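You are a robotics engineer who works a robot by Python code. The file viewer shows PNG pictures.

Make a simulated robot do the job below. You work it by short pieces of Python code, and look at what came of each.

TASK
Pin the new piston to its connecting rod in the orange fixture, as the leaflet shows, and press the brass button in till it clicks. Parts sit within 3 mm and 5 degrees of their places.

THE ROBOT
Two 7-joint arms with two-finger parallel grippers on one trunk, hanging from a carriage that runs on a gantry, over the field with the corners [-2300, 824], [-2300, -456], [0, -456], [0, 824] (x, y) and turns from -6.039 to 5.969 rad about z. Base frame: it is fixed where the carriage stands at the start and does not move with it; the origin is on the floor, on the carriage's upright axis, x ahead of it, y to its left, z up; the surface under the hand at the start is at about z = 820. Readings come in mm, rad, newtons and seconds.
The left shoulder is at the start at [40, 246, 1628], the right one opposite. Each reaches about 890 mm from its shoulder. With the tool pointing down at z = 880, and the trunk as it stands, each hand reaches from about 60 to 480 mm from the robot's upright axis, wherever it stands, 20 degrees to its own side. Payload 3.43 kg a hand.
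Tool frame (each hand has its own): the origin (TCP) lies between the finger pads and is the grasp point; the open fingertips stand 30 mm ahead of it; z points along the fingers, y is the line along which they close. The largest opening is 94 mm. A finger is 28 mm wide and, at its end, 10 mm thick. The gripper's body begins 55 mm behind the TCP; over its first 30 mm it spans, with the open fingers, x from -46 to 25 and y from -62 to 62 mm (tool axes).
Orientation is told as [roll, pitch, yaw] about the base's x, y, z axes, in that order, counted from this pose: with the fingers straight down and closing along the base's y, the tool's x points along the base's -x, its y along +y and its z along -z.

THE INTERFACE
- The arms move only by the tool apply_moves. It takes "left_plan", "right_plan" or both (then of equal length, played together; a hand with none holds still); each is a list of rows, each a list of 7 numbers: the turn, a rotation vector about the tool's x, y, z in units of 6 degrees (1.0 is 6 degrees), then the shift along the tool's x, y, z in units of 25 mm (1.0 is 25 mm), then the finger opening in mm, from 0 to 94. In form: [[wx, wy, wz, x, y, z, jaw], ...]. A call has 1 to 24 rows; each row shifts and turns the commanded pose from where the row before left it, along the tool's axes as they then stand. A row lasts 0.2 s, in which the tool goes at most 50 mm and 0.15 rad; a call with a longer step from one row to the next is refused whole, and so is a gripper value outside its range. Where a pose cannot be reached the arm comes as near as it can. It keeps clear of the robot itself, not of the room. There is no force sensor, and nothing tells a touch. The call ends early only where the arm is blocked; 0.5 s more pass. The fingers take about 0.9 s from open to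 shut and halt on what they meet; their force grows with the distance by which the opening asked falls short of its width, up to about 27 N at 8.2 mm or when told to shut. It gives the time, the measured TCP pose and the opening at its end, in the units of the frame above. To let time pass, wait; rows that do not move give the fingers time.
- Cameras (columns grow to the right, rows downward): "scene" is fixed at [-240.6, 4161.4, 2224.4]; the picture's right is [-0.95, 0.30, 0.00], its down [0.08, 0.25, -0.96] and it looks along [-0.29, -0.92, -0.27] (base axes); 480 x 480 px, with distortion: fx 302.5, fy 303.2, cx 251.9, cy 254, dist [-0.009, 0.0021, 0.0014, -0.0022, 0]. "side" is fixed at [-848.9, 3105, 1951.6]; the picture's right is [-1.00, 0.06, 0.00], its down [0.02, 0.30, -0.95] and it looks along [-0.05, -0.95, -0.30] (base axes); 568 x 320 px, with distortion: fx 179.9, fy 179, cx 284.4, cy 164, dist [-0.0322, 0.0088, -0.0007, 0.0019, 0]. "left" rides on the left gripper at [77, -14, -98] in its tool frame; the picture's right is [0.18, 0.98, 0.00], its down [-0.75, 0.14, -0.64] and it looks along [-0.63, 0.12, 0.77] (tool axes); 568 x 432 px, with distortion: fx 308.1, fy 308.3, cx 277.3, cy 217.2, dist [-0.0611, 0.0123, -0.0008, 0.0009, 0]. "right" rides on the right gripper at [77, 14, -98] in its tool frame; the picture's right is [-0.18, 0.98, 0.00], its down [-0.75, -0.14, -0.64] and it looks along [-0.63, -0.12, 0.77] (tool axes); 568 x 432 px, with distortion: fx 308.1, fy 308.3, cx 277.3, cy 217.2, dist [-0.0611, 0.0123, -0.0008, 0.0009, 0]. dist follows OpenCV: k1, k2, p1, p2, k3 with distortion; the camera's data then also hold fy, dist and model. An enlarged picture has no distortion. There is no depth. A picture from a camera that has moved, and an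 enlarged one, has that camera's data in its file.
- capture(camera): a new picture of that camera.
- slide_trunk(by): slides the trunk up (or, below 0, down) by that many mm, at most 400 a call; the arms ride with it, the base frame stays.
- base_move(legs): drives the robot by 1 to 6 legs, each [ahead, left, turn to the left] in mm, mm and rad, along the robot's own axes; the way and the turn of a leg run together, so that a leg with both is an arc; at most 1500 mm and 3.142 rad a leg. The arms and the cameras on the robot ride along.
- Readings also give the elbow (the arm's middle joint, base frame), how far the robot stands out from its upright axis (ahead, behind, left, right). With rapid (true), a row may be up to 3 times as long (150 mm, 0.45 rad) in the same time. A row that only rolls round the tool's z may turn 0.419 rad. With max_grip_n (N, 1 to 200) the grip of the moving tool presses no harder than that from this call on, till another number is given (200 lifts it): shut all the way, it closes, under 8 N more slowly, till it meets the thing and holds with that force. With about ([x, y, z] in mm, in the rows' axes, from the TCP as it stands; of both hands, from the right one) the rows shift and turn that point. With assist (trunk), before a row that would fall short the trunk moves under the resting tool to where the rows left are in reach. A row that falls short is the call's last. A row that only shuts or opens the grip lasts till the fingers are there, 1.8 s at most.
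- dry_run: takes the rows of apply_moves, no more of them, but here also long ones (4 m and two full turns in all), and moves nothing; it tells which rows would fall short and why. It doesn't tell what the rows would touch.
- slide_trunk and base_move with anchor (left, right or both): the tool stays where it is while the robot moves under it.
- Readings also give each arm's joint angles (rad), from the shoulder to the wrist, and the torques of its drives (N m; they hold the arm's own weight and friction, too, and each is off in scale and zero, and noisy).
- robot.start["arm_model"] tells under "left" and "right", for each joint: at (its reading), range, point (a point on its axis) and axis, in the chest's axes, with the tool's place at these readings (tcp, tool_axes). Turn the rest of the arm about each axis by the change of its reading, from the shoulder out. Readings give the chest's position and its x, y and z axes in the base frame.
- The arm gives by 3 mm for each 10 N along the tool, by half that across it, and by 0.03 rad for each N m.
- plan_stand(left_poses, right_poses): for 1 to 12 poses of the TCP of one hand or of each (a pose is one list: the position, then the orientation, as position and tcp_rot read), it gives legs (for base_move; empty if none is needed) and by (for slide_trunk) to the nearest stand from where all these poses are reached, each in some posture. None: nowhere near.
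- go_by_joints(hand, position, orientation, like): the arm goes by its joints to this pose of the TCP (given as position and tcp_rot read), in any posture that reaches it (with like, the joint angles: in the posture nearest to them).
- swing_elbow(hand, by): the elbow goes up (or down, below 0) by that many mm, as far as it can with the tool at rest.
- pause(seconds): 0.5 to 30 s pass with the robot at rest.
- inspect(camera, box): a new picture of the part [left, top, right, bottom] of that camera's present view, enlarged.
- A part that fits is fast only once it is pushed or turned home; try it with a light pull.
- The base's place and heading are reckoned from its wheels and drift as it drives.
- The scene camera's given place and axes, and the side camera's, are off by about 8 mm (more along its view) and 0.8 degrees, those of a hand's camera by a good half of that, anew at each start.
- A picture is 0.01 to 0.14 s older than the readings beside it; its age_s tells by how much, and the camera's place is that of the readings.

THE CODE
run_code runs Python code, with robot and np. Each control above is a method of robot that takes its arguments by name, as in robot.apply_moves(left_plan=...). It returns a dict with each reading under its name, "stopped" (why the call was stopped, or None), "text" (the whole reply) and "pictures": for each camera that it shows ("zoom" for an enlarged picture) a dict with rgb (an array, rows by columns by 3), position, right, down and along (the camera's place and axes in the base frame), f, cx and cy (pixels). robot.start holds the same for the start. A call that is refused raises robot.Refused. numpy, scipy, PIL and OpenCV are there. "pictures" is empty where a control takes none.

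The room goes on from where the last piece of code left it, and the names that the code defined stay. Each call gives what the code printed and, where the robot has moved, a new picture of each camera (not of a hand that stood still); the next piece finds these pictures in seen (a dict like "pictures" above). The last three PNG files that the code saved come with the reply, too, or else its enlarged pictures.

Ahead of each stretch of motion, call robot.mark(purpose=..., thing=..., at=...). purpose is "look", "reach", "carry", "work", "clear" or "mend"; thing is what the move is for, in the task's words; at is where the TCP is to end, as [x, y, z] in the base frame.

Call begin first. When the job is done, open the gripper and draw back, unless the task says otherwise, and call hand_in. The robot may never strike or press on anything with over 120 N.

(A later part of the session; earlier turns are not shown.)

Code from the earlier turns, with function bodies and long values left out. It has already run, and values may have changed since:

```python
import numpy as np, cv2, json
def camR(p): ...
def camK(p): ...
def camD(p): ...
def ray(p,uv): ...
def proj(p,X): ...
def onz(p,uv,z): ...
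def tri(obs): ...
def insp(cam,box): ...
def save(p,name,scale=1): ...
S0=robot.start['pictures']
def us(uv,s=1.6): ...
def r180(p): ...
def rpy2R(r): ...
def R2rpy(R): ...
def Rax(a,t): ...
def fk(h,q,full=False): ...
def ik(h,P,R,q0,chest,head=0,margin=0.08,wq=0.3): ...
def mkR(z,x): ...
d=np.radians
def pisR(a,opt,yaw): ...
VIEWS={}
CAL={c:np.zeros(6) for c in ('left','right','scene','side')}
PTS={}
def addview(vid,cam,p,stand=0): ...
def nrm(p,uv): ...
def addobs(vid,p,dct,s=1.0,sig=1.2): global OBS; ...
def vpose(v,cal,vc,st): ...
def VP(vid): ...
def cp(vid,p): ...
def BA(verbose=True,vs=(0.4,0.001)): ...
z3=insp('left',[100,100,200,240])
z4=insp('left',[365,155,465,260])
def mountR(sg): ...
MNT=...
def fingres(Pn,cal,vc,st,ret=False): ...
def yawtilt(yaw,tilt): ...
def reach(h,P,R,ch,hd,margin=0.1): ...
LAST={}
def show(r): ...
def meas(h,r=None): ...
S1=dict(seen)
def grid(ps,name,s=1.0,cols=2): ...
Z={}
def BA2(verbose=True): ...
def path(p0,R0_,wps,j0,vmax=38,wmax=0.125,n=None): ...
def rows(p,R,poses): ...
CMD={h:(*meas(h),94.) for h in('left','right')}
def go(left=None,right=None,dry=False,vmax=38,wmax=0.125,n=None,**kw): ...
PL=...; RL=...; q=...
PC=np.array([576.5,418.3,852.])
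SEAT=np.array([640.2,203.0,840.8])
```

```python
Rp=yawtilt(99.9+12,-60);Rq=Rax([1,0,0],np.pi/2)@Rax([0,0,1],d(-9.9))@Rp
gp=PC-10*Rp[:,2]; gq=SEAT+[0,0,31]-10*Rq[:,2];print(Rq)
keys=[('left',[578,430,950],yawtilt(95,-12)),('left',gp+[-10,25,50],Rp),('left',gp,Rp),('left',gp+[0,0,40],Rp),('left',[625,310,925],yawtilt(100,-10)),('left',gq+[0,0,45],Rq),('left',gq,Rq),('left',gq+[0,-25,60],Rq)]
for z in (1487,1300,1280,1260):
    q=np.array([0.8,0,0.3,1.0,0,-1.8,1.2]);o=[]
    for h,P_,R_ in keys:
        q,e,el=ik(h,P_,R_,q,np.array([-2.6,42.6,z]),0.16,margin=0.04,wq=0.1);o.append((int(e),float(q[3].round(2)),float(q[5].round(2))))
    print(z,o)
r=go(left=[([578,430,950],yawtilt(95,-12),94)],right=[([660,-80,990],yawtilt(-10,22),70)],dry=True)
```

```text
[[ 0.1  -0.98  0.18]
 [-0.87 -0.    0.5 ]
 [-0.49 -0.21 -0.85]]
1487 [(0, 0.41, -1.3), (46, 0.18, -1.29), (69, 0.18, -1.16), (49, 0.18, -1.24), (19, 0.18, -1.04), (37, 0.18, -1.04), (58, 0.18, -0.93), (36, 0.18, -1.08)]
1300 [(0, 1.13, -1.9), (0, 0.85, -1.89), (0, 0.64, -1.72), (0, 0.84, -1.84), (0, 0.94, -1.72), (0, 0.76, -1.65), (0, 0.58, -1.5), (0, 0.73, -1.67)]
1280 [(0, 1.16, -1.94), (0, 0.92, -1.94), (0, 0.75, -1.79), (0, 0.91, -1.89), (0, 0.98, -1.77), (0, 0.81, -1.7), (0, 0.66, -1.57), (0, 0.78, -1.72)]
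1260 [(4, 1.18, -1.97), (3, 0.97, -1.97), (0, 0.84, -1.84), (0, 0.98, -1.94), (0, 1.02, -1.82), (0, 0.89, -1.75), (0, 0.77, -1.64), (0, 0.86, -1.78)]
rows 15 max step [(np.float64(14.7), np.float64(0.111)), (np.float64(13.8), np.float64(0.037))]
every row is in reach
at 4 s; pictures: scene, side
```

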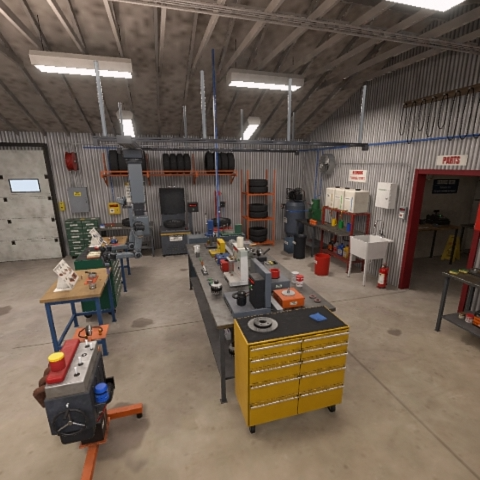

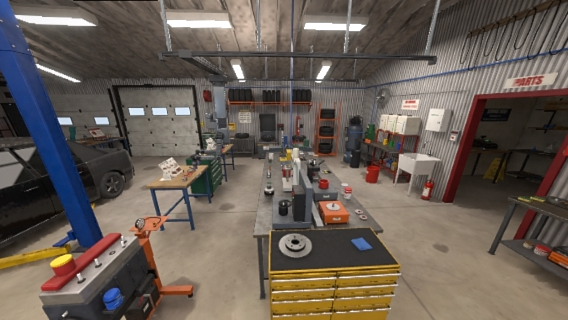

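```python
robot.mark(purpose='reach',thing='piston',at=[float(v) for v in gp])
r=go(left=[([578,430,950],yawtilt(95,-12),94)],right=[([660,-80,990],yawtilt(-10,22),70)],wmax=0.14)
r=show(robot.slide_trunk(by=-192,anchor='both'))
```

```text
rows 13 max step [(np.float64(17.2), np.float64(0.13)), (np.float64(16.2), np.float64(0.044))]
t 7.0 stopped None base [-4.9, 43.8, 0.162] chest [-2.7, 42.5, 1487.4]
  left [576.2, 429.4, 948.4] [ 0.11 11.97 94.94] jaw 94.0 q [0.871, 0.045, 0.353, 0.347, 0.14, -1.265, 1.108] elb [269.0, 360.7, 1291.2]
  right [659.3, -80.2, 989.3] [  0.06 -22.17 -10.31] jaw 70.6 q [0.436, 0.068, -0.251, 1.162, 0.113, -1.239, 0.454] elb [247.0, -184.5, 1196.1]
  err left [-1.8 -0.6 -1.6] [ 0.02  0.11 -0.08]
  err right [-0.7 -0.2 -0.7] [ 0.02 -0.18 -0.29]
t 10.5 stopped None base [-4.9, 43.8, 0.162] chest [-1.3, 42.6, 1297.0]
  left [576.4, 429.5, 948.9] [ 0.11 11.97 94.94] jaw 94.0 q [0.742, 0.005, 0.185, 1.119, 0.255, -1.909, 1.115] elb [246.6, 338.8, 1068.9]
  right [661.3, -81.4, 989.4] [  0.11 -22.17 -10.26] jaw 70.6 q [0.545, 0.101, -0.236, 1.546, 0.12, -1.724, 0.41] elb [278.0, -190.9, 1022.8]
at 11 s; pictures: scene, right, left, side
```

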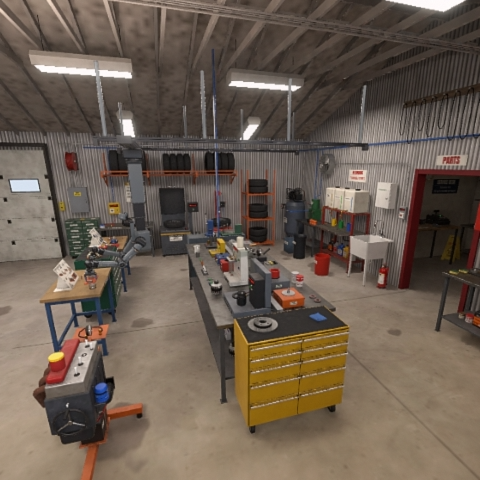

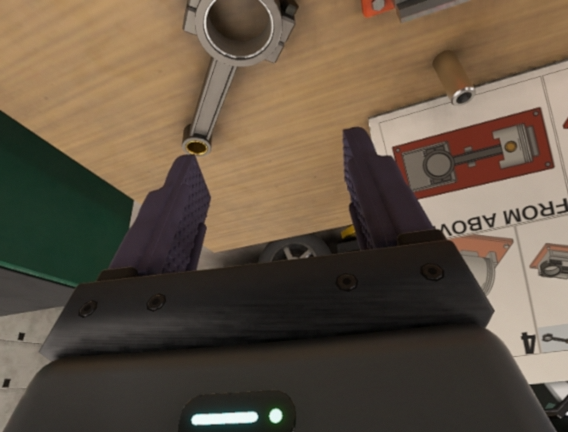

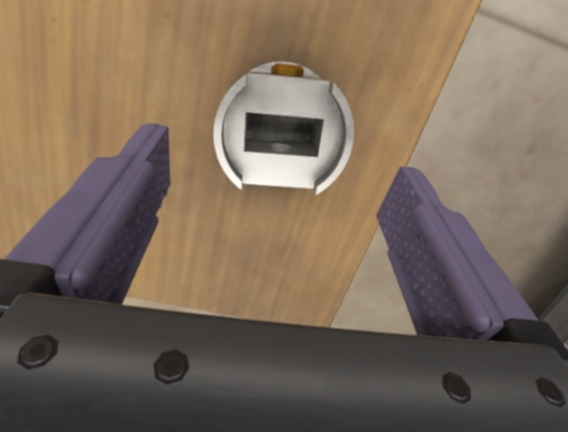

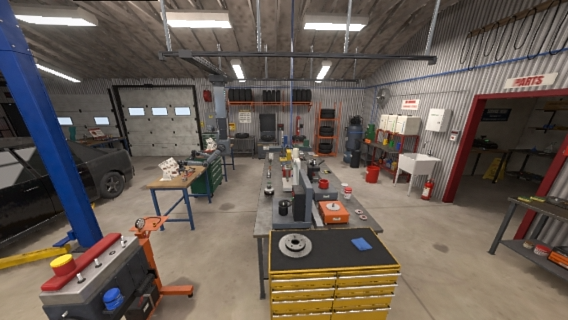

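```python
S2=dict(seen);addview('L2','left',seen['left']);addview('R2','right',seen['right'])
Z['L2p']=insp('left',[205,55,365,200]);Z['R2l']=insp('right',[385,95,565,215]);Z['R2m']=insp('right',[450,225,568,360])
save(Z['L2p'],'a.png',1.6);save(r180(Z['R2l']),'b.png',1.6);save(r180(Z['R2m']),'c.png',1.6)
```

```text
at 11 s; pictures: a.png, b.png, c.png
```

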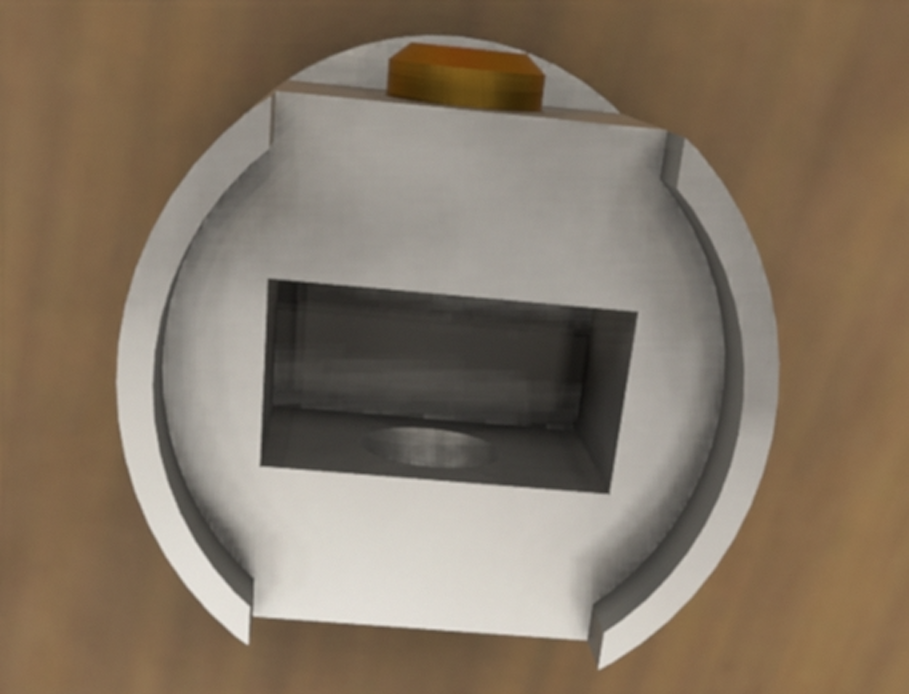

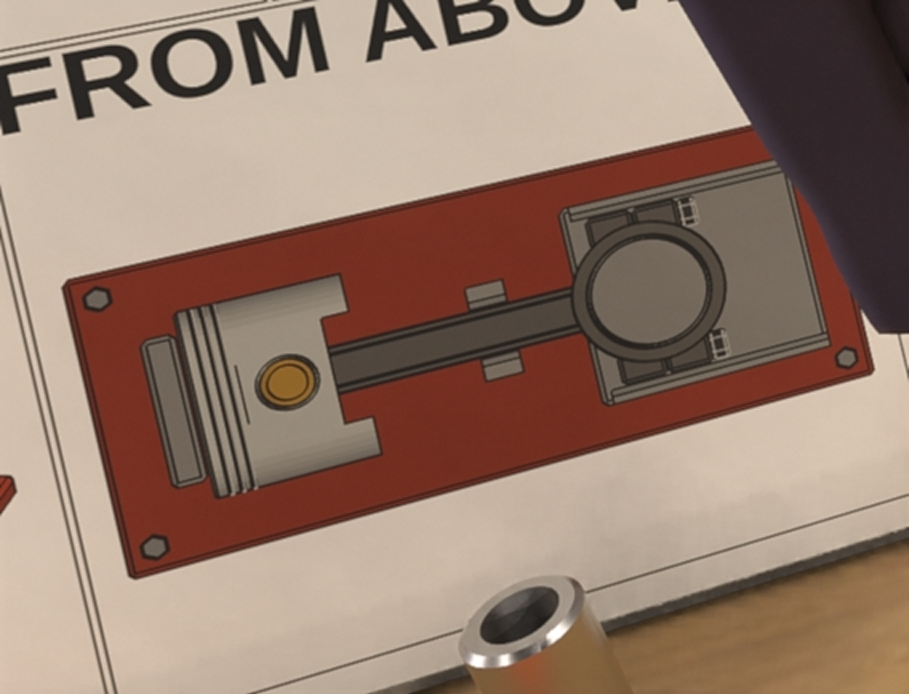

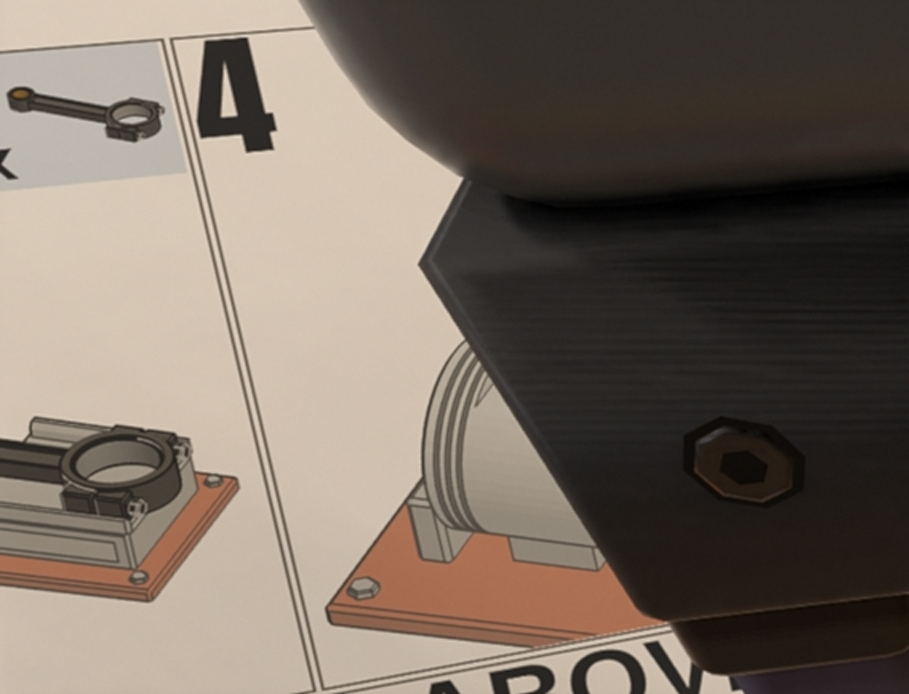

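```python
Z['R2b']=insp('right',[175,0,305,85]);Z['R2s']=insp('right',[165,95,245,165]);Z['R2p']=insp('right',[415,40,495,112]);Z['R2f']=insp('right',[355,0,475,60])
save(Z['R2b'],'a.png',1.6);grid([Z['R2s'],Z['R2p']],'b.png',1.6);save(Z['R2f'],'c.png',1.6)
```

```text
at 11 s; pictures: a.png, b.png, c.png
```

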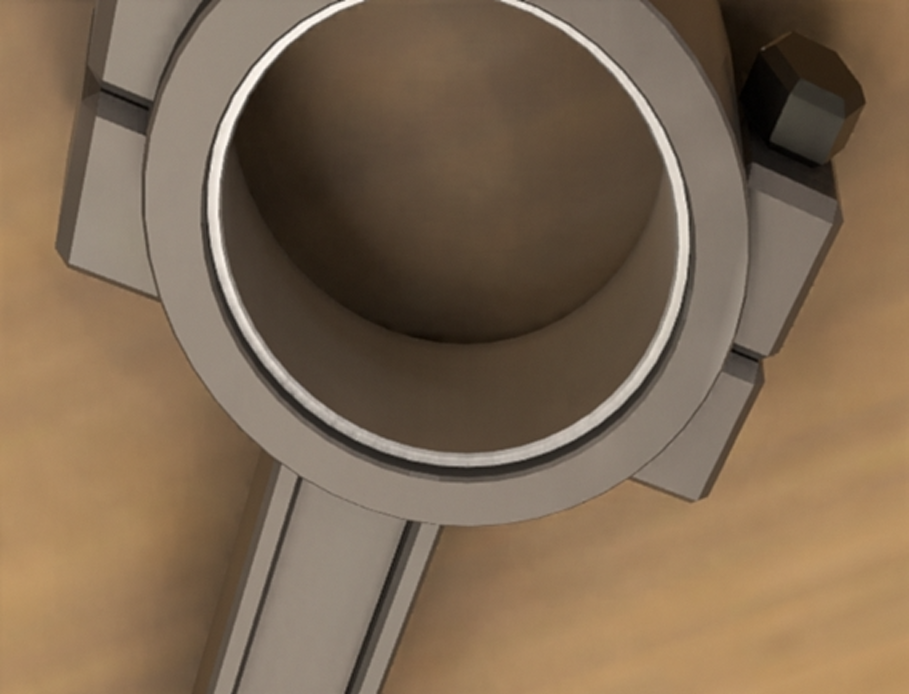

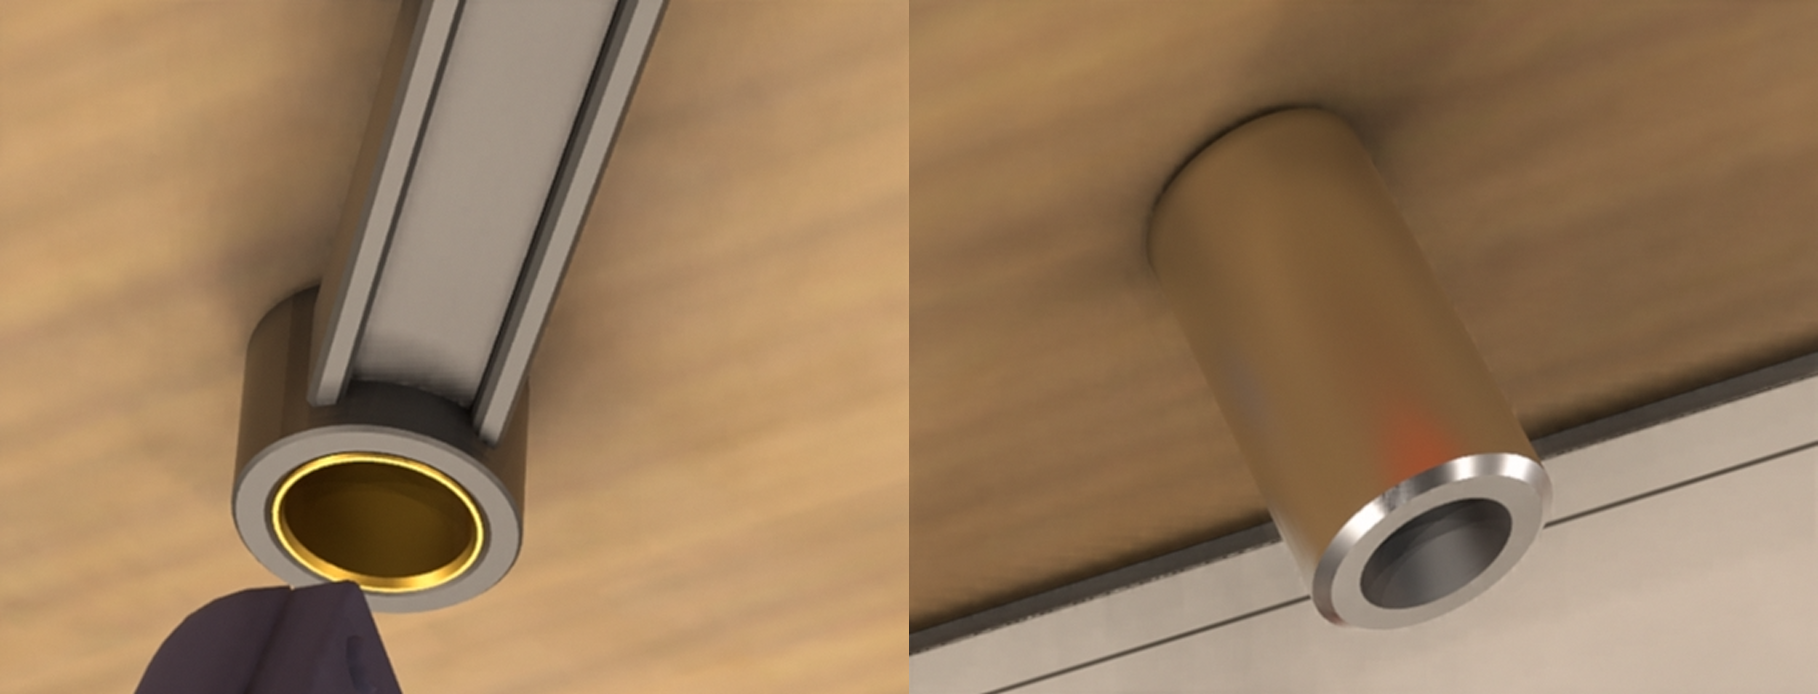

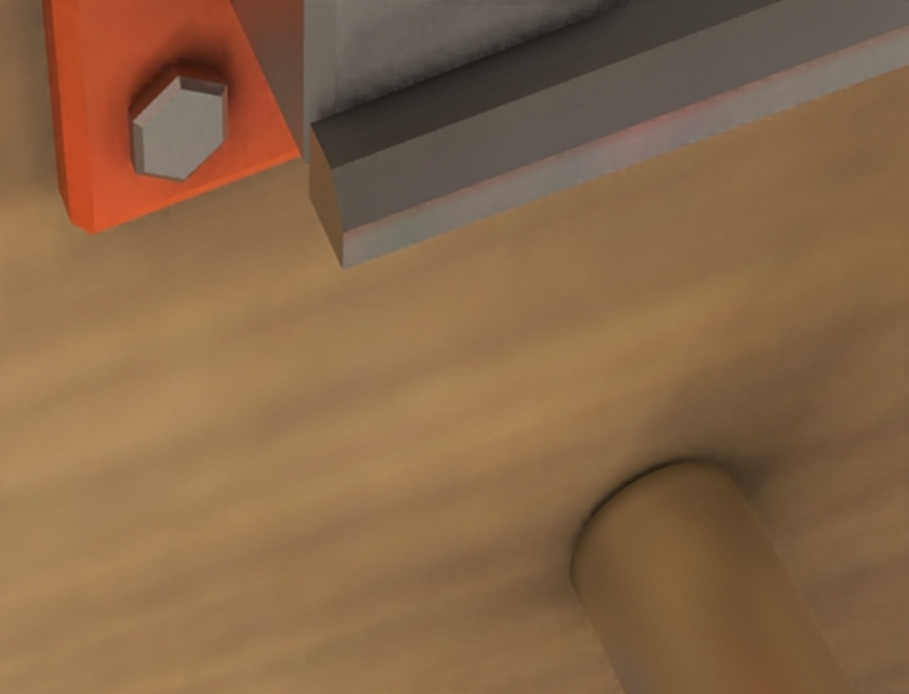

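```python
addobs('L2',Z['L2p'],{'slNL':(637,312),'slNR':(609,493),'slFR':(261,465),'slFL':(268,279),'skNL':(685,137),'skNR':(599,670),'skFR':(249,646),'skFL':(270,96)},1.6)
addobs('R2',Z['R2f'],{'boltFL':(179,134)},1.6,2)
addobs('R2',Z['R2s'],{'rodS':(377,522)},1.6,2);addobs('R2',Z['R2p'],{'pinT':(1436-909,553)},1.6,2)
def circ(Q):
    A=np.c_[2*Q[:,:2],np.ones(len(Q))];x=np.linalg.lstsq(A,(Q[:,:2]**2).sum(1),rcond=None)[0];r=np.sqrt(x[2]+x[0]**2+x[1]**2)
    return x[:2],r,np.std(np.linalg.norm(Q[:,:2]-x[:2],axis=1))
p=cp('R2',Z['R2b']);c_,r_,e_=circ(onz(p,us([(213,205),(462,460),(684,230),(360,0),(505,0),(290,395),(630,385)]),841));print(c_,r_,e_)
addobs('R2',Z['R2b'],{'rodB':proj(p,[*c_,841])},1,3)
BA2()
```

```text
[664.99 -97.78] 23.26676448485891 0.2802369218286841
cost 31.9 nobs 93
left [-1.93 -3.52 16.74] [ 0.27 -0.26  0.05] sd [0.39 0.75 1.28] [0.18 0.14 0.09]
right [ 1.25  2.43 -6.43] [-0.42  0.71 -0.41] sd [0.42 0.82 1.43] [0.19 0.13 0.08]
scene [-6.53 -2.65 -4.26] [-0.99 -0.42 -0.33] sd [ 7.18  6.65 12.71] [0.13 0.11 0.23]
side [ 0.36  2.27 -4.24] [-0.34  0.13 -0.31] sd [ 7.11  7.11 11.1 ] [0.14 0.13 0.24]
stand 1 [-1.6  -0.87] 0.045
boltFL [690.53  -2.58 832.33] [1.28 0.65 1.77]
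boltFR [691.16 257.76 832.23] [1.14 0.76 1.76]
boltNL [590.39  -2.67 832.33] [1.04 0.62 1.75]
boltNR [590.76 258.14 832.27] [0.95 0.7  1.74]
btn [538.23 155.71 830.87] [0.87 0.58 1.63]
hole [640.53 202.97 840.82] [1.09 0.68 1.85]
lblBL [596.8   86.04 836.12] [1.03 0.59 1.78]
lblBR [596.84  11.09 836.09] [1.17 0.64 1.93]
lblTL [597.1   86.25 851.59] [1.02 0.58 1.74]
lblTR [597.05  11.12 851.78] [1.16 0.62 1.87]
pinB [767.    53.14 821.08] [1.42 1.37 2.01]
pinT [766.36  53.08 868.83] [1.39 0.81 1.76]
railNLo [597.    89.98 871.33] [1.42 0.88 2.27]
railNRo [597.41   2.55 870.6 ] [1.16 0.62 1.82]
rodB [664.33 -97.71 843.26] [1.34 0.84 2.05]
rodS [ 761.99 -191.84  840.03] [1.63 1.26 2.  ]
seatFL [662.61 186.92 841.58] [1.14 0.68 1.88]
seatFR [662.8  217.41 841.23] [1.15 0.71 1.89]
seatNL [618.88 186.86 840.69] [1.04 0.65 1.82]
seatNR [618.85 217.5  840.72] [1.03 0.67 1.8 ]
skFL [604.04 390.83 877.44] [0.76 0.64 1.47]
skFR [593.51 451.6  877.55] [0.75 0.75 1.48]
skNL [560.71 383.35 877.49] [0.7  0.61 1.45]
skNR [550.16 444.19 877.49] [0.7  0.7  1.45]
slFL [600.55 410.36 867.45] [0.77 0.67 1.55]
slFR [596.74 432.13 867.68] [0.76 0.72 1.56]
slNL [557.56 402.87 867.58] [0.7  0.64 1.47]
slNR [553.78 424.74 867.51] [0.71 0.67 1.48]
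stopF [670.19 242.67 857.31] [1.16 0.74 1.87]
stopN [612.97 242.2  858.  ] [1.01 0.69 1.77]
tabL [473.02 610.45 819.63] [1.09 1.84 1.84]
tabR [ 472.62 -343.92  819.49] [1.45 1.79 2.04]
at 11 s; pictures: none, as the robot has not moved
```

```python
PC=np.array([577.1,417.5,852.]);YP=9.85
Rp=yawtilt(90+YP+12,-60);gp=PC-10*Rp[:,2];u_=np.array([np.cos(d(111.85)),np.sin(d(111.85)),0])
W=[(PC+u_*22+[0,0,58],yawtilt(111.85,-42),94),(gp,Rp,94)]
r=go(left=W,dry=True,vmax=20)
if 'every row' in r['text']:
    robot.mark(purpose='reach',thing='piston',at=[float(v) for v in gp])
    r=go(left=W,vmax=20)
```

```text
rows 10 max step [(np.float64(18.1), np.float64(0.109))]
every row is in reach
rows 10 max step [(np.float64(18.1), np.float64(0.109))]
t 13.0 stopped None base [-4.9, 43.8, 0.162] chest [-1.4, 42.4, 1297.0]
  left [572.1, 426.5, 854.7] [  0.    60.16 111.55] jaw 94.0 q [0.925, 0.002, 1.204, 0.602, 0.269, -1.714, 0.812] elb [267.4, 366.4, 1101.7]
  right [661.0, -81.6, 989.0] [  0.23 -22.23 -10.31] jaw 70.6 q [0.545, 0.101, -0.236, 1.546, 0.12, -1.724, 0.41] elb [278.0, -190.9, 1022.8]
  err left [-1.78  0.96 -2.3 ] [-0.15 -0.06 -0.3 ]
at 13 s; pictures: scene, left, side
```

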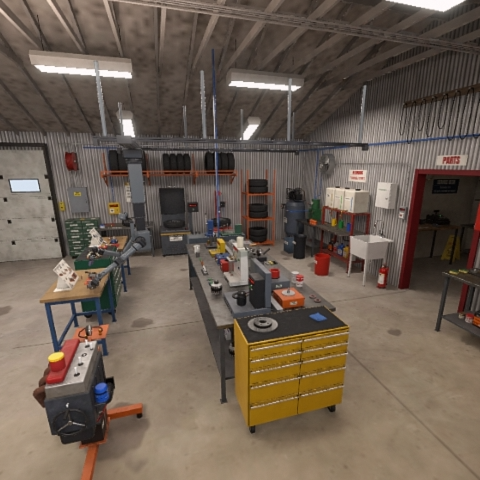

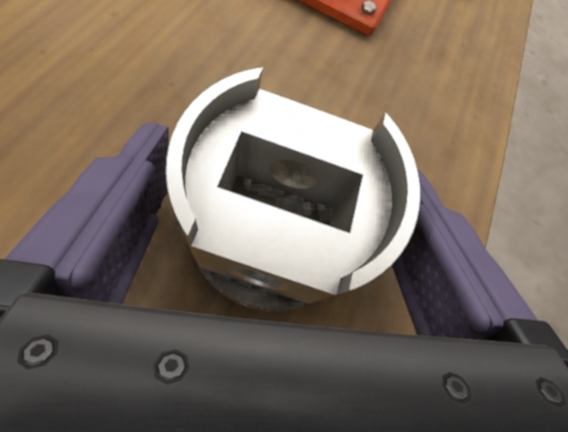

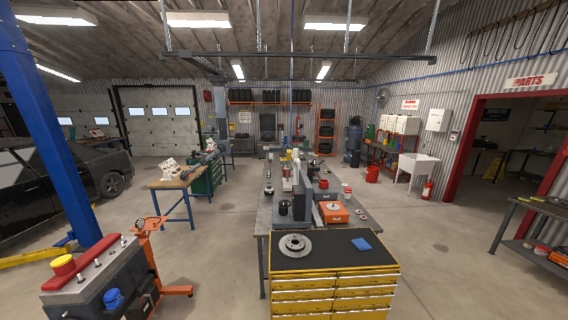

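```python
S3=dict(seen);addview('L3','left',seen['left'])
Z['L3p']=insp('left',[155,55,435,315]);Z['L3f']=insp('left',[330,0,410,50])
save(Z['L3p'],'a.png',2);save(Z['L3f'],'b.png',1)
```

```text
at 13 s; pictures: a.png, b.png
```

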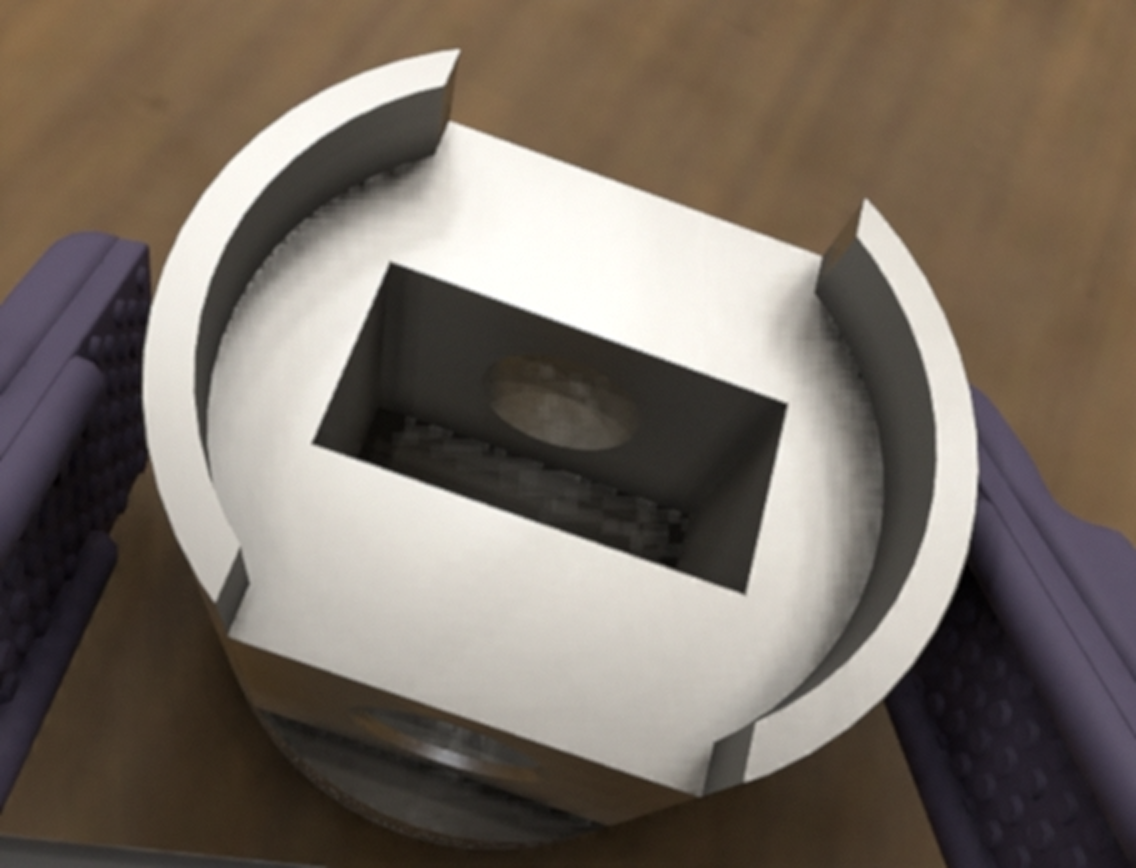

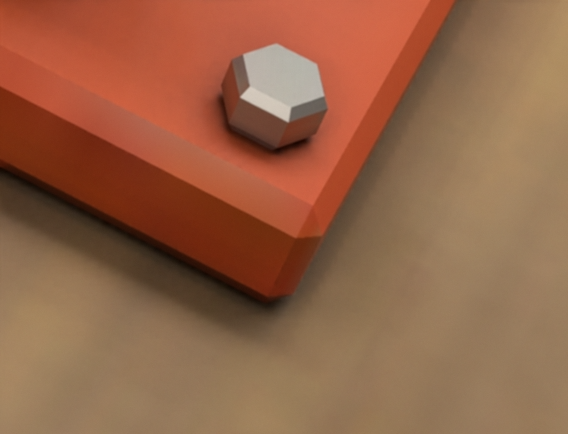

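```python
addobs('L3',Z['L3p'],{'slNL':(788,404),'slNR':(746,595),'slFR':(311,443),'slFL':(389,262),'skNL':(865,198),'skNR':(744,783),'skFR':(217,602),'skFL':(460,49)},2)
addobs('L3',Z['L3f'],{'boltNR':(284,76)},1,2.5)
BA2()
def toolpose(vid):
    h=VIEWS[vid]['cam'];pos,R=VP(vid);mp,mR=vpose(MNT[h],CAL[h],np.zeros(6),None)
    Rt=R.T@mR;return pos-Rt@mp,Rt
sl=np.array([PTS[k] for k in('slNL','slNR','slFR','slFL')]);sk=np.array([PTS[k] for k in('skNL','skNR','skFR','skFL')])
O=np.r_[(sl.mean(0)[:2]+sk.mean(0)[:2])/2,sl[:,2].mean()];ev=(sk[1]-sk[0]+sk[2]-sk[3]);ev[2]=0;ev/=np.linalg.norm(ev);Rpis=np.c_[np.cross(ev,[0,0,1]),ev,[0,0,1]]
print('O',O,'yaw',np.degrees(np.arctan2(-ev[0],ev[1])));print((sl-O)@Rpis,(sk-O)@Rpis)
pt,Rt=toolpose('L3');print(pt,meas('left')[0],'piston in tool',Rt.T@(O+[0,0,-15]-pt))
def onplane(p,uv,o,n):
    dd=ray(p,uv);t=((o-p['position'])@n)/(dd@n);return p['position']+dd*np.asarray(t)[...,None]
p=cp('L3',Z['L3p']);print('bore in slot',(onplane(p,us([(486,385),(638,425),(545,352),(585,450)],2),O-11.1*ev,ev)-O)@Rpis)
print('open bore',(onplane(p,us([(352,712),(541,776)],2),O+30.8*ev,ev)-O)@Rpis,'step',(onplane(p,us([(254,706),(612,824)],2),O+30.8*ev,ev)-O)@Rpis)
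p=cp('L1',Z['L1p']);print('fitted button',(onplane(p,us([(247,274),(231,403)]),O-30.8*ev,ev)-O)@Rpis)
p=cp('L2',Z['L2p']);print((onz(p,us([(388,63),(544,74),(408,43),(528,52)]),O[2]-15)-O)@Rpis)
```

```text
cost 34.0 nobs 102
left [-1.86 -3.16 16.42] [ 0.25 -0.29  0.04] sd [0.33 0.61 1.03] [0.12 0.11 0.08]
right [ 1.15  2.74 -6.78] [-0.46  0.74 -0.39] sd [0.41 0.73 1.14] [0.17 0.13 0.08]
scene [-7.64 -3.26 -3.2 ] [-1.01 -0.42 -0.31] sd [ 7.12  6.59 12.07] [0.13 0.11 0.23]
side [ 0.05  1.95 -3.31] [-0.35  0.13 -0.28] sd [ 7.1   7.07 10.6 ] [0.14 0.13 0.24]
stand 1 [-1.67 -0.77] 0.025
boltFL [690.45  -2.45 833.32] [0.94 0.63 1.08]
boltFR [691.22 257.78 833.26] [0.76 0.63 1.05]
boltNL [590.37  -2.5  833.33] [0.74 0.6  1.04]
boltNR [590.81 258.16 833.28] [0.58 0.57 1.01]
btn [538.35 155.83 831.75] [0.62 0.54 1.06]
hole [640.58 203.02 841.82] [0.78 0.6  1.25]
lblBL [596.85  86.15 837.06] [0.74 0.56 1.16]
lblBR [596.83  11.24 837.07] [0.89 0.62 1.3 ]
lblTL [597.14  86.36 852.51] [0.74 0.55 1.14]
lblTR [597.04  11.26 852.72] [0.89 0.61 1.26]
pinB [766.95  53.26 822.1 ] [1.1  1.36 1.46]
pinT [766.27  53.19 869.76] [1.02 0.79 1.23]
railNLo [596.98  90.04 872.3 ] [1.23 0.86 1.83]
railNRo [597.39   2.68 871.52] [0.91 0.61 1.22]
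rodB [664.26 -97.49 844.2 ] [1.08 0.8  1.56]
rodS [ 761.86 -191.5   841.01] [1.33 1.17 1.48]
seatFL [662.64 186.97 842.6 ] [0.82 0.61 1.26]
seatFR [662.83 217.44 842.27] [0.82 0.62 1.27]
seatNL [618.95 186.94 841.66] [0.74 0.59 1.22]
seatNR [618.92 217.56 841.7 ] [0.73 0.6  1.2 ]
skFL [604.37 390.88 878.19] [0.55 0.55 1.01]
skFR [593.8  451.65 878.29] [0.56 0.63 1.02]
skNL [561.05 383.43 878.2 ] [0.53 0.53 1.  ]
skNR [550.46 444.26 878.22] [0.53 0.61 1.01]
slFL [600.95 410.45 868.15] [0.56 0.58 1.04]
slFR [597.15 432.24 868.35] [0.56 0.61 1.05]
slNL [557.86 402.97 868.26] [0.53 0.55 1.01]
slNR [554.03 424.81 868.3 ] [0.53 0.58 1.02]
stopF [670.22 242.7  858.34] [0.83 0.64 1.27]
stopN [613.05 242.26 858.96] [0.72 0.6  1.19]
tabL [473.34 610.27 820.56] [0.98 1.49 1.36]
tabR [ 472.6  -343.33  820.42] [1.32 1.67 1.59]
O [577.46 417.59 868.26] yaw 9.872964329048472
[[-21.81 -11.04  -0.01]
 [-21.84  11.13   0.04]
 [ 21.91  11.05   0.09]
 [ 21.92 -11.06  -0.12]] [[-22.02 -30.84   9.94]
 [-22.03  30.91   9.95]
 [ 21.94  30.76  10.02]
 [ 21.93 -30.92   9.92]]
[574.52 425.74 855.2 ] [572.1 426.5 854.7] piston in tool [2.61 0.25 8.48]
bore in slot [[  9.06 -11.1  -17.29]
 [ -9.36 -11.1  -14.33]
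 [  3.8  -11.1   -6.29]
 [ -5.19 -11.1  -24.43]]
open bore [[ 10.53  30.8  -16.56]
 [-10.13  30.8  -16.76]] step [[ 22.54  30.8  -33.62]
 [-22.05  30.8  -32.04]]
fitted button [[-27.3  -30.8   -2.03]
 [-11.29 -30.8    6.85]]
[[  9.42 -34.43 -15.  ]
 [ -9.24 -34.89 -15.  ]
 [  7.24 -36.75 -15.  ]
 [ -7.04 -37.06 -15.  ]]
at 13 s; pictures: none, as the robot has not moved
```

```python
def jaw(h,w,**kw):
    r=show(robot.apply_moves(**{h+'_plan':[[0,0,0,0,0,0,float(w)]]},**kw));CMD[h]=(CMD[h][0],CMD[h][1],float(w));return r
r=jaw('left',0)
Z['L4p']=insp('left',[155,55,435,315]);save(Z['L4p'],'a.png',2)
```

```text
t 14.3 stopped None base [-4.9, 43.8, 0.162] chest [-1.4, 42.5, 1297.0]
  left [572.1, 426.5, 854.7] [  0.    60.16 111.55] jaw 79.2 q [0.925, 0.002, 1.204, 0.602, 0.269, -1.714, 0.813] elb [266.0, 362.8, 1102.8]
  right [661.1, -81.5, 989.0] [  0.23 -22.23 -10.31] jaw 70.6 q [0.545, 0.101, -0.236, 1.546, 0.12, -1.724, 0.41] elb [278.0, -190.9, 1022.8]
at 14 s; pictures: scene, left, side, a.png
```

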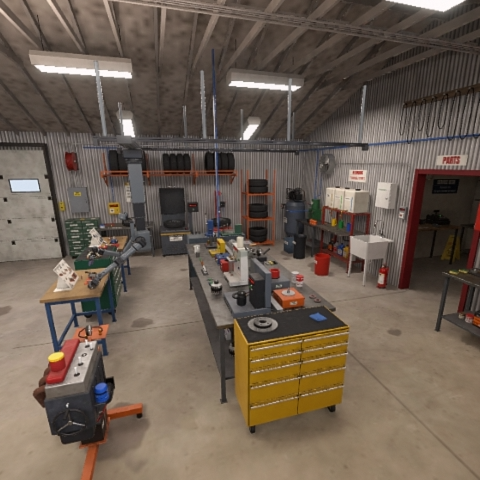

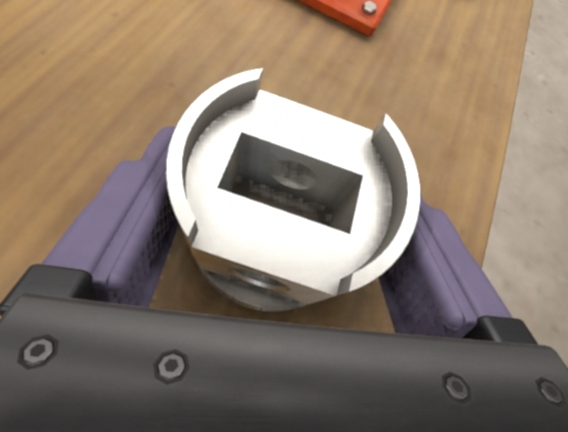

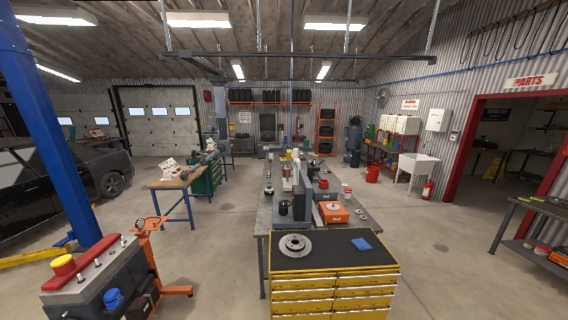

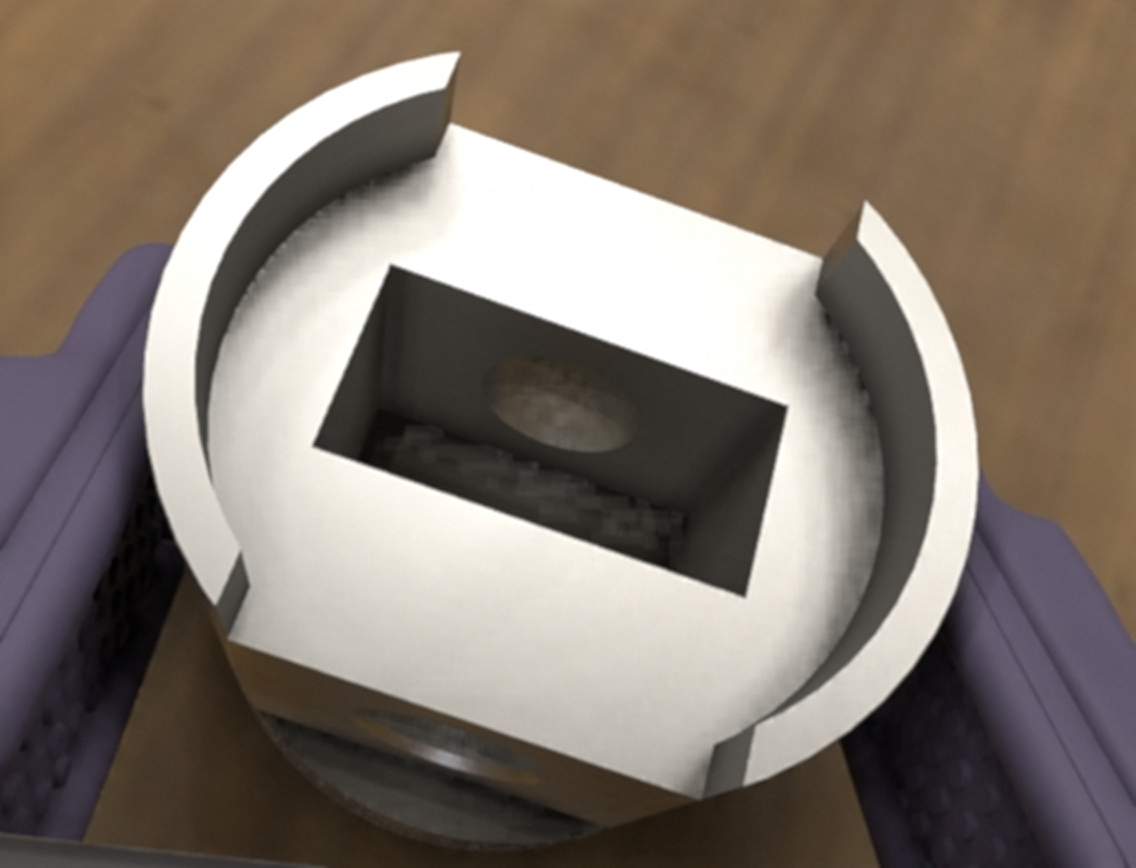

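```python
def tp(h,p):
    pos,R=vpose(MNT[h],CAL[h],np.zeros(6),None);q=dict(p);q.update(position=pos,right=R[0],down=R[1],along=R[2]);return q
ey=np.array([0,1.,0])
p=tp('left',z4)
for y in (48,46,44):
    print(y,onplane(p,us([(1300-852,297),(1258-852,345),(1130-852,570),(1104-852,600)],1.5),ey*y,ey))
p=tp('left',z3)
for y in (48,46,44):
    print(-y,onplane(p,us([(420,290),(450,320),(445,530),(471,560)],1.5),-ey*y,ey))
print(fingres(PTS,CAL,0,0,True)[0])
Z['a']=insp('right',[120,145,230,285]);Z['b']=insp('right',[325,115,435,255]);grid([Z['a'],Z['b']],'a.png',1.6)
Z['a']=insp('left',[70,150,220,310]);Z['b']=insp('left',[360,190,500,340]);grid([Z['a'],Z['b']],'b.png',1.6)
```

```text
48 [[ 11.98  48.     5.45]
 [  7.38  48.     6.56]
 [-11.84  48.     5.91]
 [-15.62  48.     6.68]]
46 [[ 13.78  46.     2.62]
 [  9.33  46.     3.69]
 [ -9.28  46.     3.06]
 [-12.94  46.     3.81]]
44 [[ 15.57  44.    -0.22]
 [ 11.27  44.     0.82]
 [ -6.72  44.     0.21]
 [-10.26  44.     0.93]]
-48 [[ 11.12 -48.     5.73]
 [  5.29 -48.    11.25]
 [-11.78 -48.     6.  ]
 [-19.76 -48.    11.41]]
-46 [[ 14.55 -46.     0.4 ]
 [  9.06 -46.     5.59]
 [ -6.99 -46.     0.65]
 [-14.49 -46.     5.74]]
-44 [[ 17.97 -44.    -4.94]
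 [ 12.83 -44.    -0.08]
 [ -2.19 -44.    -4.7 ]
 [ -9.21 -44.     0.07]]
[13.58 47.47 28.7 ]
at 14 s; pictures: a.png, b.png
```

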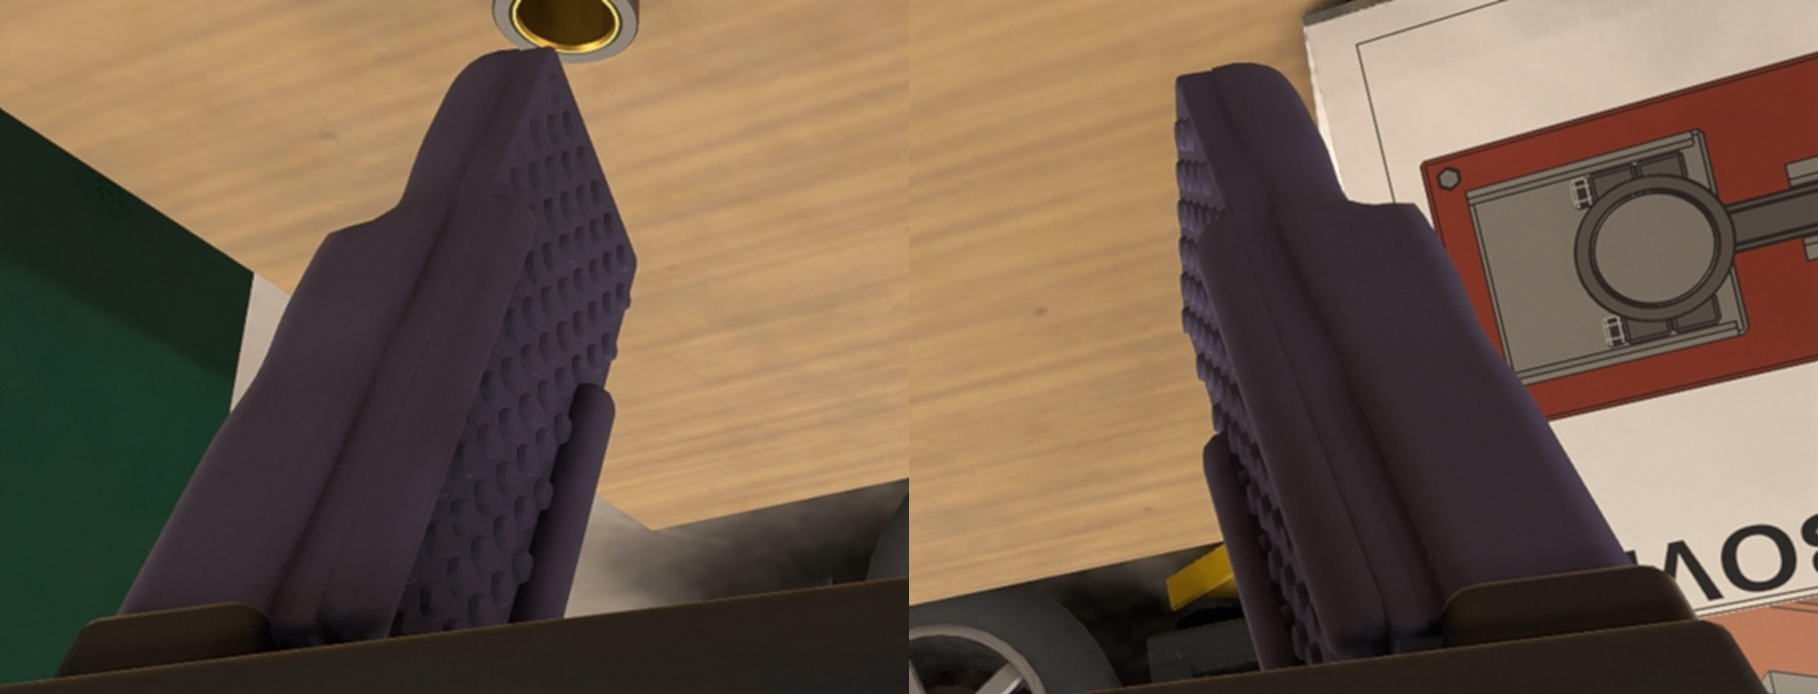

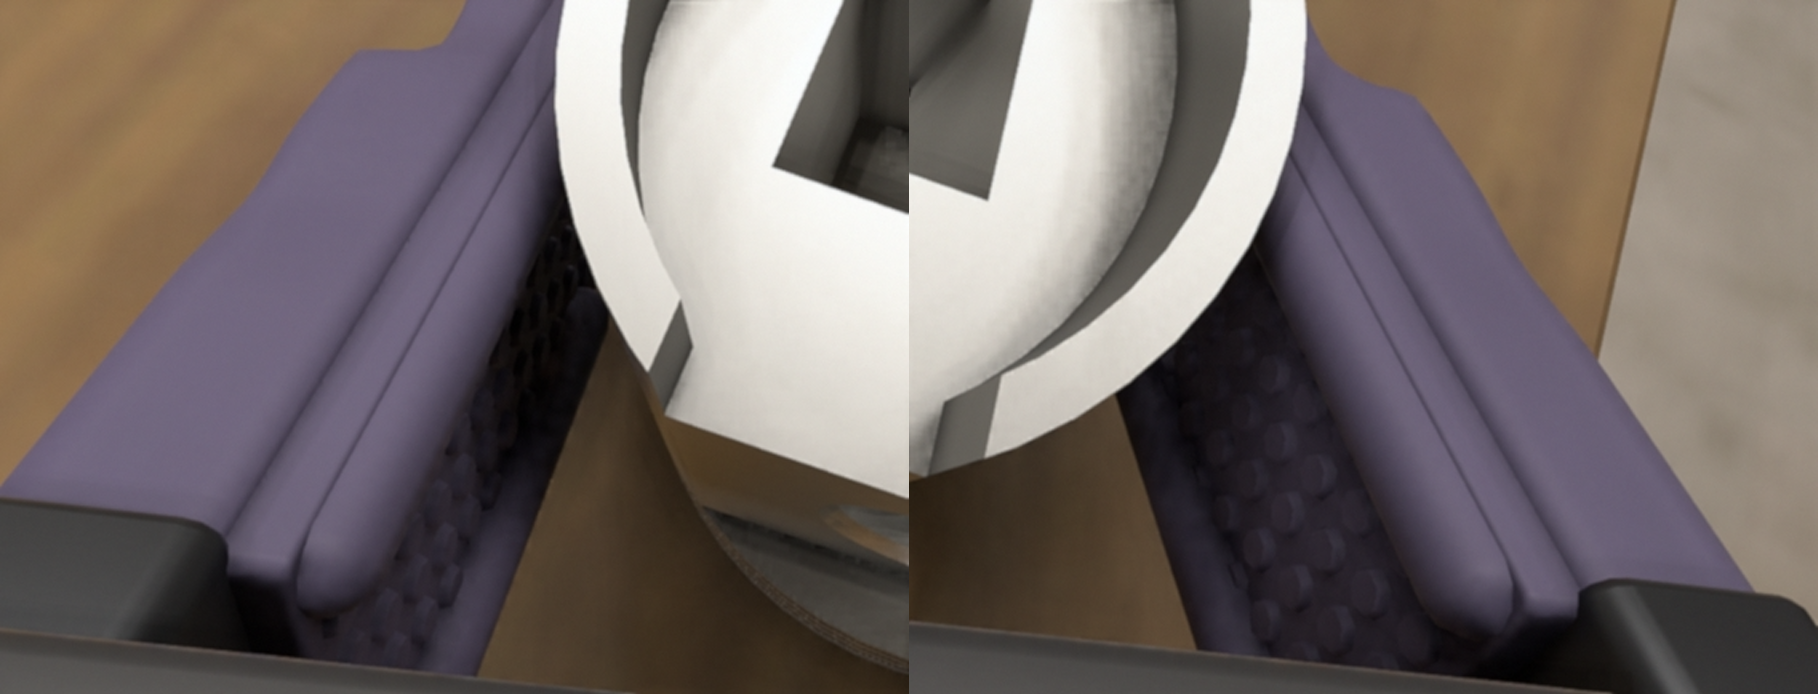

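```python
def tool_from_cam(h,p):
    R=camR(p).T@MNT[h]['R'];return np.array(p['position'])-R@MNT[h]['pos'],R
for nm,S in (('0',S0),('1',S1),('2',S2),('3',S3)):
    for h in('left','right'):
        if h in S:
            p_,R_=tool_from_cam(h,S[h]);print(nm,h,p_,np.degrees(R2rpy(R_)),'BA',toolpose(h[0].upper()+nm)[0] if h[0].upper()+nm in VIEWS else '')
def fkpose(h,r=None):
    r=r or LAST;p,R=fk(h,r[h+'_joint angles']);C=np.array(r['chest axes']).T;return C@p+r['chest position'],C@R
for h in('left','right'): print(fkpose(h)[0],np.degrees(R2rpy(fkpose(h)[1])),CMD[h][0],np.degrees(R2rpy(CMD[h][1])))
Bt=Rt.T@(O-[0,0,16]-pt);RPt=Rt.T@Rpis   # bore-axis centre and piston axes in the tool
RPgoal=Rax([1,0,0],np.pi/2)
def tool_for(B,RP): R=RP@RPt.T;return np.array(B)-R@Bt,R
SEAT=np.array([640.7,202.4,842.0])
w1=(CMD['left'][0]+[3,-8,32],Rax([1,0,0],d(4))@CMD['left'][1],0)
w2=(*tool_for([622,305,925],Rax([1,0,0],d(50))@Rax([0,0,1],d(4))),0)
w3=(*tool_for(SEAT+[0,12,31+45],Rax([1,0,0],d(86))),0)
w4=(*tool_for(SEAT+[0,0,31+26],RPgoal),0)
r=go(left=[w1,w2,w3,w4],dry=True,vmax=25,wmax=0.11)
```

```text
0 left [ 446.19  274.18 1152.61] [ 0.1   0.02 -0.08] BA [ 444.42  273.27 1151.77]
0 right [ 480.1 -119.4 1133.2] [ 0.01 -0.   -0.01] BA [ 478.61 -120.18 1133.61]
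1 left [ 394.5   383.2  1011.48] [-0.    0.01  9.  ] BA [ 394.42  382.79 1011.97]
1 right [490.37  -0.77 993.88] [0.02 0.01 9.25] BA [490.81  -0.87 994.44]
2 left [578.42 428.2  948.35] [ 0.16 12.1  94.71] BA [578.64 428.97 948.71]
2 right [660.27 -81.36 989.37] [  0.02 -22.14 -10.11] BA [660.16 -81.49 989.19]
3 left [574.98 425.83 856.03] [ -0.14  60.28 111.4 ] BA [574.52 425.74 855.2 ]
3 right [660.06 -81.68 988.96] [  0.02 -22.13 -10.11] BA 
[573.9  427.22 854.53] [  0.05  60.15 111.62] [573.88 425.54 857.  ] [  0.    60.   111.85]
[660.88 -79.62 989.8 ] [  0.14 -22.14 -10.2 ] [660. -80. 990.] [ -0. -22. -10.]
rows 18 max step [(np.float64(20.7), np.float64(0.101))]
every row is in reach
at 14 s; pictures: scene, side
```

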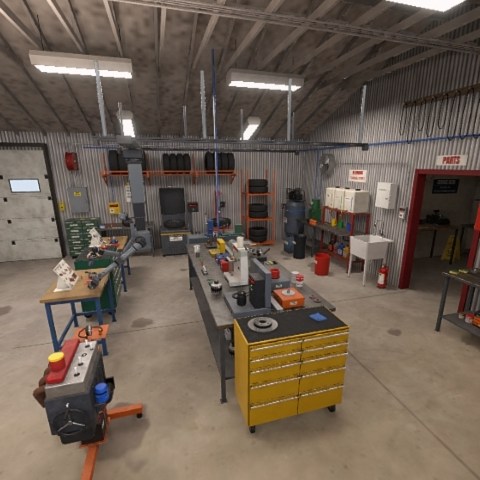

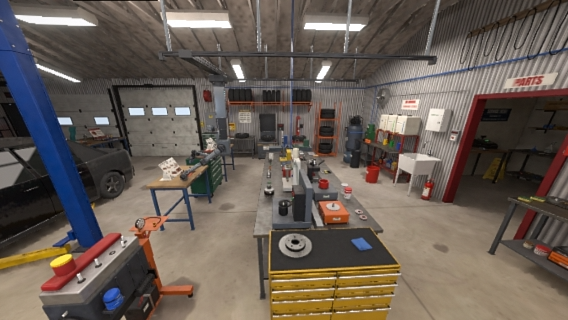

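```python
robot.mark(purpose='carry',thing='piston',at=[float(v) for v in tool_for(SEAT+[0,0,31],RPgoal)[0]])
w2=(*tool_for([626,285,925],Rax([1,0,0],d(58))@Rax([0,0,1],d(3))),0)
r=go(left=[w1,w2],vmax=25,wmax=0.11)
```

```text
rows 12 max step [(np.float64(20.6), np.float64(0.103))]
t 17.1 stopped None base [-4.9, 43.8, 0.162] chest [-1.2, 42.6, 1297.0]
  left [622.2, 288.3, 931.2] [-12.38   3.15  97.35] jaw 0.1 q [0.654, -0.124, -0.192, 1.183, 0.497, -1.634, 1.281] elb [231.5, 278.1, 1050.3]
  right [661.3, -81.4, 989.1] [  0.23 -22.23 -10.31] jaw 70.6 q [0.545, 0.103, -0.236, 1.546, 0.12, -1.724, 0.41] elb [278.0, -190.9, 1022.8]
  err left [-1.85  1.31 -2.52] [-0.11  0.04  0.19]
at 17 s; pictures: scene, left, side
```

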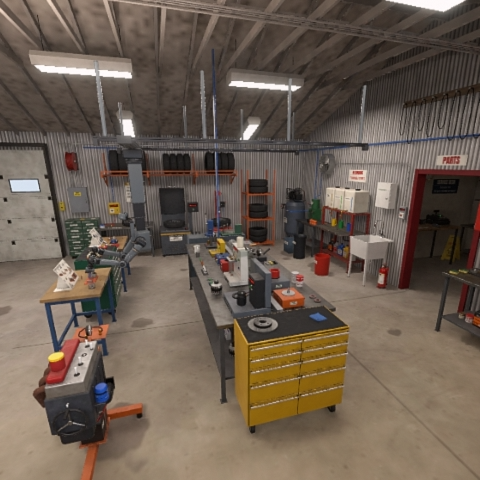

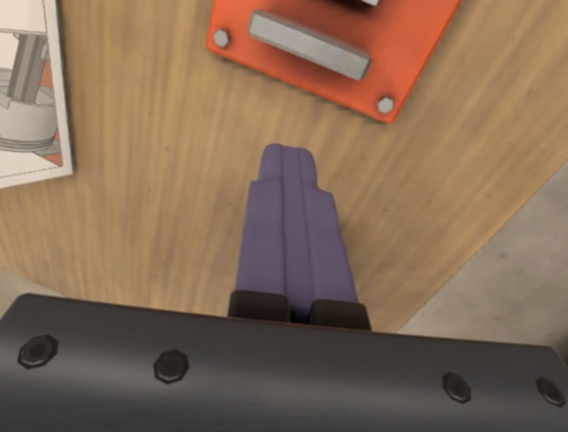

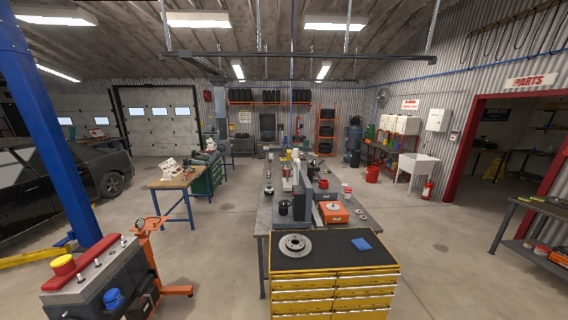

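```python
S4=dict(seen)
Z['SCp']=insp('scene',[76,268,108,300]);Z['SDp']=insp('side',[174,160,202,184])
save(Z['SCp'],'a.png',2);save(Z['SDp'],'b.png',2)
Z['a']=insp('left',[300,180,420,300]);save(Z['a'],'c.png')
```

```text
at 17 s; pictures: a.png, b.png, c.png
```

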